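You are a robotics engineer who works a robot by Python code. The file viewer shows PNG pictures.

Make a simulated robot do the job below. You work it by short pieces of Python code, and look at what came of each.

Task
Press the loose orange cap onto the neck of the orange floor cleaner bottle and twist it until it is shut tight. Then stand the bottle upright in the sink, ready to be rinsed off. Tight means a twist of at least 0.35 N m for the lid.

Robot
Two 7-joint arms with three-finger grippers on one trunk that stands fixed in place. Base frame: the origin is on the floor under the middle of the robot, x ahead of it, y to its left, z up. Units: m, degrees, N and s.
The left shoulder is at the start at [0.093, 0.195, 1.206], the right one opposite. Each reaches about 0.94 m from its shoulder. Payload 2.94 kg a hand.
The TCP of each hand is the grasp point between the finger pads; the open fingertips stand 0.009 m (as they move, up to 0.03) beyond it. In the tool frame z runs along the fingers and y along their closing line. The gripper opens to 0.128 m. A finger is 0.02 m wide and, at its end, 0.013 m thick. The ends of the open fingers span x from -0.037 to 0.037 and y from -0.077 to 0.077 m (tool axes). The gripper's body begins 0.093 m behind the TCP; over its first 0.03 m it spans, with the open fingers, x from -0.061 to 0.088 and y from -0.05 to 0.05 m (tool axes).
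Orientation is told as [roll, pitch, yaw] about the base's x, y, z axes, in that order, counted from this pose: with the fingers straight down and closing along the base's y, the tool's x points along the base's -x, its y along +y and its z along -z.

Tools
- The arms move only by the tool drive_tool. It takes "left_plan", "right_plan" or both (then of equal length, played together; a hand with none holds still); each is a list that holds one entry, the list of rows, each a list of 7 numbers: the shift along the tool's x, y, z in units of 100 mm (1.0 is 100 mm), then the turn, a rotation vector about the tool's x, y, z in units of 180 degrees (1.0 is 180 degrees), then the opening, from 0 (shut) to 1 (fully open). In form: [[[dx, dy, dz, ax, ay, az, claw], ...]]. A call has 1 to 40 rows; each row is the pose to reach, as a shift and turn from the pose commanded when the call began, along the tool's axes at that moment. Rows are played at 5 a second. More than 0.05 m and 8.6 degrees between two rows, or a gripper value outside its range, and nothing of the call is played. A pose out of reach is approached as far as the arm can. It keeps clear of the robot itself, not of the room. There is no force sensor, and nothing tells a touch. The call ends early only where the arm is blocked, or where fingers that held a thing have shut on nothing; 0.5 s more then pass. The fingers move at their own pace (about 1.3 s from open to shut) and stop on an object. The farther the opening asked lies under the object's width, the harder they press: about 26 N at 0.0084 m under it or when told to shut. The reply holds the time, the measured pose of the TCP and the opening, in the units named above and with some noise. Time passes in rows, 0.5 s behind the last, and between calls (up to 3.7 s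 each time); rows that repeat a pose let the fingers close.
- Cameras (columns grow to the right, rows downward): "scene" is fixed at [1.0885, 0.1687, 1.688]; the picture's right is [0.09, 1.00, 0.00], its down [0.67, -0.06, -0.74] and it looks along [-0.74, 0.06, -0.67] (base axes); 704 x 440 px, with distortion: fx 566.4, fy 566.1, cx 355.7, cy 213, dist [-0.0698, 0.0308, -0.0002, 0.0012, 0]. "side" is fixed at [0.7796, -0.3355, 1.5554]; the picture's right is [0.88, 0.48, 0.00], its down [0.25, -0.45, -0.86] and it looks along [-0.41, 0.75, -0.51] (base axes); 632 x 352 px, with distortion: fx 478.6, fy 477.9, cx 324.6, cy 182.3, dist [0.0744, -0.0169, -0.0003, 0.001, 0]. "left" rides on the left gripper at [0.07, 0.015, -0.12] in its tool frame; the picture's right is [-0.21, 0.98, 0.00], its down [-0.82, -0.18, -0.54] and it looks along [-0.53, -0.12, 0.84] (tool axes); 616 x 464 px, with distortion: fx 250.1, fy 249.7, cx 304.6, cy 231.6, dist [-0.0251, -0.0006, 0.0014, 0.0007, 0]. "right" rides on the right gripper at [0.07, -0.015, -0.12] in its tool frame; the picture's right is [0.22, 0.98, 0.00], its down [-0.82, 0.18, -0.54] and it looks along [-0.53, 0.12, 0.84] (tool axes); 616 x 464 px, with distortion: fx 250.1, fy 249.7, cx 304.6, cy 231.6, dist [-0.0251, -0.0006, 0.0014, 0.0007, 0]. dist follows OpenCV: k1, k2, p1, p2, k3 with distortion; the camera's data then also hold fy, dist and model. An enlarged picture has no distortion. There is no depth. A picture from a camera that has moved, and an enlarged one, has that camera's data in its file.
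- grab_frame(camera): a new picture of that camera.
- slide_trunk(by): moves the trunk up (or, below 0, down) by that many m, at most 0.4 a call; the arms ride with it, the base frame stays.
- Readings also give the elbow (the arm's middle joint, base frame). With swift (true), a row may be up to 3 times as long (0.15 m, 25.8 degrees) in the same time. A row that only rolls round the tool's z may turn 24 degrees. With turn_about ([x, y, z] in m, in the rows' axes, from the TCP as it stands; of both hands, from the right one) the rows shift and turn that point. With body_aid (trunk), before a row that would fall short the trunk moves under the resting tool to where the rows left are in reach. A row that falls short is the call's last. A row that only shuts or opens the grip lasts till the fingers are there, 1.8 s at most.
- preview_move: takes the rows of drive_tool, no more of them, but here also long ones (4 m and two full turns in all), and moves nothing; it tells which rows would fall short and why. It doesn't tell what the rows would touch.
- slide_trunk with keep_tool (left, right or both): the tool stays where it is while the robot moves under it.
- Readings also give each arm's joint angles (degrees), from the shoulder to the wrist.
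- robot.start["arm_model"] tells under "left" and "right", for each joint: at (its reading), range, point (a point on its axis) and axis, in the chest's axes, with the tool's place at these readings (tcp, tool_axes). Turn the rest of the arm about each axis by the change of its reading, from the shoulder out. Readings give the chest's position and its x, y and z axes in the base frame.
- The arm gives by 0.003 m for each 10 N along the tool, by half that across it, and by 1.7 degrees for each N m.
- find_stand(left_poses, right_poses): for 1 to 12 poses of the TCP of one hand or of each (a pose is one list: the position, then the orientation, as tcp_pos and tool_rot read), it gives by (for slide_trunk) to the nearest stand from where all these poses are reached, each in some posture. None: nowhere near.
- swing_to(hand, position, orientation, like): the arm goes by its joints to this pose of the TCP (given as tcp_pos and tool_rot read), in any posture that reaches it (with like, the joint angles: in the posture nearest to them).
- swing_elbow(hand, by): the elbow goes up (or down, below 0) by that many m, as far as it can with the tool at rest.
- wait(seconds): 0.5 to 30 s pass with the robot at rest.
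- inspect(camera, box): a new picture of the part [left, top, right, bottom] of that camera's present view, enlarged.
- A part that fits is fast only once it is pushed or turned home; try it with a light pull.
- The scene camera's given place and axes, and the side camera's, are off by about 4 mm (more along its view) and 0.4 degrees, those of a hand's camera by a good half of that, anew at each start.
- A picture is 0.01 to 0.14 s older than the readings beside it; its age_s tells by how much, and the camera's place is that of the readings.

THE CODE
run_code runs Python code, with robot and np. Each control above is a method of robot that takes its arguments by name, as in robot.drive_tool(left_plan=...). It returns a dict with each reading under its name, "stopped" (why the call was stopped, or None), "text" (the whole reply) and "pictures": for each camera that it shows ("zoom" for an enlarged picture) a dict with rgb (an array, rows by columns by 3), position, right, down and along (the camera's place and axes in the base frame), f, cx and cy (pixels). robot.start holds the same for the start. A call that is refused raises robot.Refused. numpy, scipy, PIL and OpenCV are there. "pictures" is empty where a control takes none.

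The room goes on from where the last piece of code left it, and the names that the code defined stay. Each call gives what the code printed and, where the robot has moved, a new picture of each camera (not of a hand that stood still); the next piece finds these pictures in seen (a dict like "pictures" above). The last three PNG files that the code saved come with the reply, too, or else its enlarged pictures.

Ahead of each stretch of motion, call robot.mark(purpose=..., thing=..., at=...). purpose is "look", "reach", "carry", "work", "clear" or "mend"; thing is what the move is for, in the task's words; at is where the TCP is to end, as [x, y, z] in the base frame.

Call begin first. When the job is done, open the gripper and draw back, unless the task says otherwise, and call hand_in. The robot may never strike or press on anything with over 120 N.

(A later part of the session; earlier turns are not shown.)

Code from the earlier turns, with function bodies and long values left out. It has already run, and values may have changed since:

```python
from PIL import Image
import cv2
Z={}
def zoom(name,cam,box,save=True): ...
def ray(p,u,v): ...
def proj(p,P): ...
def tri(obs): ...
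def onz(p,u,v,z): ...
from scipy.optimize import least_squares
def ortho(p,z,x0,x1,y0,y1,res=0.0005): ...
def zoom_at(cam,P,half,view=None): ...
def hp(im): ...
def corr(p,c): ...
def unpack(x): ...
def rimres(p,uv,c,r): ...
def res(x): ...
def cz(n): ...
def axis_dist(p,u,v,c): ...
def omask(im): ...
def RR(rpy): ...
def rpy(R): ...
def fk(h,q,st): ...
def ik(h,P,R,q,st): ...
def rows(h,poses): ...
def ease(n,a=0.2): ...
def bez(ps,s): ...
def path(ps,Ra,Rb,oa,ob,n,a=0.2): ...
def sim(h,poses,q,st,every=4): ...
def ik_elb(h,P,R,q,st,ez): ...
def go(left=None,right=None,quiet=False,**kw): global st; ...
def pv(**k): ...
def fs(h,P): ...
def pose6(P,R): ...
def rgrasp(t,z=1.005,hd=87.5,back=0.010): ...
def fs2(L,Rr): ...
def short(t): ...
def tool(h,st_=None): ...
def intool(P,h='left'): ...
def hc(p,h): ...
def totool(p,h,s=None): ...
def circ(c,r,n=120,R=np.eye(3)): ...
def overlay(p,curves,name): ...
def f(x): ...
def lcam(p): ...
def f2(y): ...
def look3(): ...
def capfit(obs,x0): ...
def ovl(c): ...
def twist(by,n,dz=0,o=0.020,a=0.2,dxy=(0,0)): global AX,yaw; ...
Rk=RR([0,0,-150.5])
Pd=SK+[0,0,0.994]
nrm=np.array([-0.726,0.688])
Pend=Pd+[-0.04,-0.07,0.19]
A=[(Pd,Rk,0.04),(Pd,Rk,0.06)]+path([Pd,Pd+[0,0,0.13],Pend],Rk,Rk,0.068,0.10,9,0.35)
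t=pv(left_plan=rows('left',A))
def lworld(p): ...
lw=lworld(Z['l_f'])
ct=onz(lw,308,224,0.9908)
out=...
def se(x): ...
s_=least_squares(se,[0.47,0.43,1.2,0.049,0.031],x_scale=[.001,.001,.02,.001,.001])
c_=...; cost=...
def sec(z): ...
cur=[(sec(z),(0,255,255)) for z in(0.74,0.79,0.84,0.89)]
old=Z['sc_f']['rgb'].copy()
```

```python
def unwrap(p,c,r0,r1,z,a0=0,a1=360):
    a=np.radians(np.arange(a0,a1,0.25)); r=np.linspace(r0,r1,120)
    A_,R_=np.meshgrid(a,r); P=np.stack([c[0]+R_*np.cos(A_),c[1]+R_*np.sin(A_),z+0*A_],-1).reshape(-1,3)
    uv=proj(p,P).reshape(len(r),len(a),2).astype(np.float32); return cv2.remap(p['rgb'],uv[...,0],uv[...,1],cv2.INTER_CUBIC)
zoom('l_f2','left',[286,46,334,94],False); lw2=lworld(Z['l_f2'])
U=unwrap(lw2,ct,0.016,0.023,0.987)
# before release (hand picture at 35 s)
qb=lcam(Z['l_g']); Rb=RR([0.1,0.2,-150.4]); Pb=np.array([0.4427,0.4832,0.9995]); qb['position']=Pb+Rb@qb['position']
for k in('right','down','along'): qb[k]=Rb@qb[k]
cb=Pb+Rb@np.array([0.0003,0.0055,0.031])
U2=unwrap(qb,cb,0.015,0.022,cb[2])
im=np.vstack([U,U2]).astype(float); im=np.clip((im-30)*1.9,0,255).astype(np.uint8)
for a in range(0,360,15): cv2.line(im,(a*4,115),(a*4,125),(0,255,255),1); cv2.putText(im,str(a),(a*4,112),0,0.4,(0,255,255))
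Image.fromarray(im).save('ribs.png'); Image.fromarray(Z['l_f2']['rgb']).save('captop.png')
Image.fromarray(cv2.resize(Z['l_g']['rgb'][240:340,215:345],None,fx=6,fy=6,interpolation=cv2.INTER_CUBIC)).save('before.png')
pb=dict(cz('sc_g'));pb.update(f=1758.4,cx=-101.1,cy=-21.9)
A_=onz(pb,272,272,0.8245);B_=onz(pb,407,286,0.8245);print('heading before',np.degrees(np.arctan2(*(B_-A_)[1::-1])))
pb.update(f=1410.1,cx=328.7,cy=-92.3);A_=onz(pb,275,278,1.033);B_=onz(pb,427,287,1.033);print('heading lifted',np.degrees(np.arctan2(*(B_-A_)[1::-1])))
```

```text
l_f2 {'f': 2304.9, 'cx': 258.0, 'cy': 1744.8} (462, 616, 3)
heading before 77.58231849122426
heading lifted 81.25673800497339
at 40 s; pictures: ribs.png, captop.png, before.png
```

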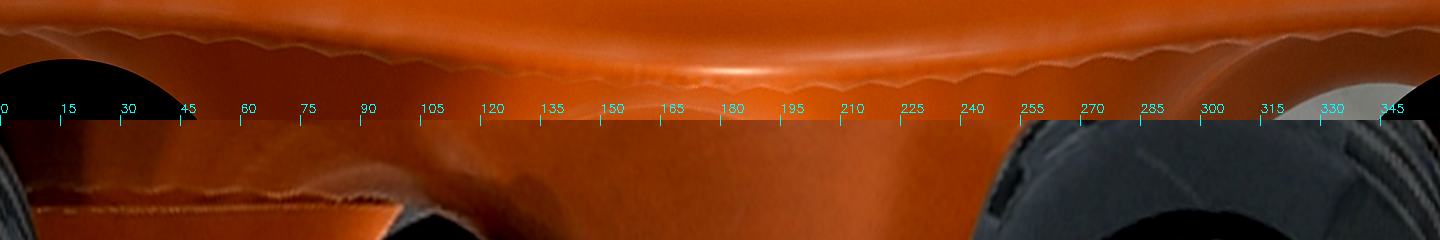

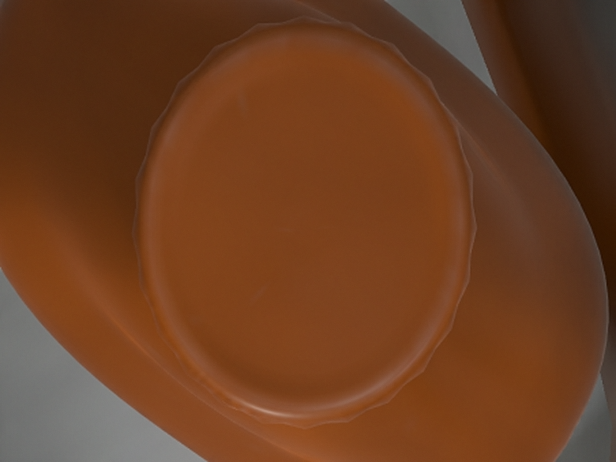

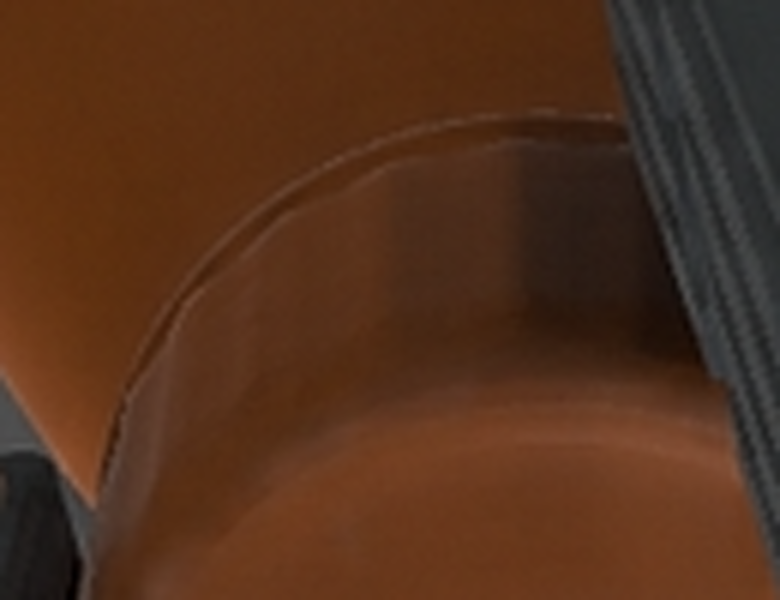

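Request:
hand_in()

```text
Handed in.
```

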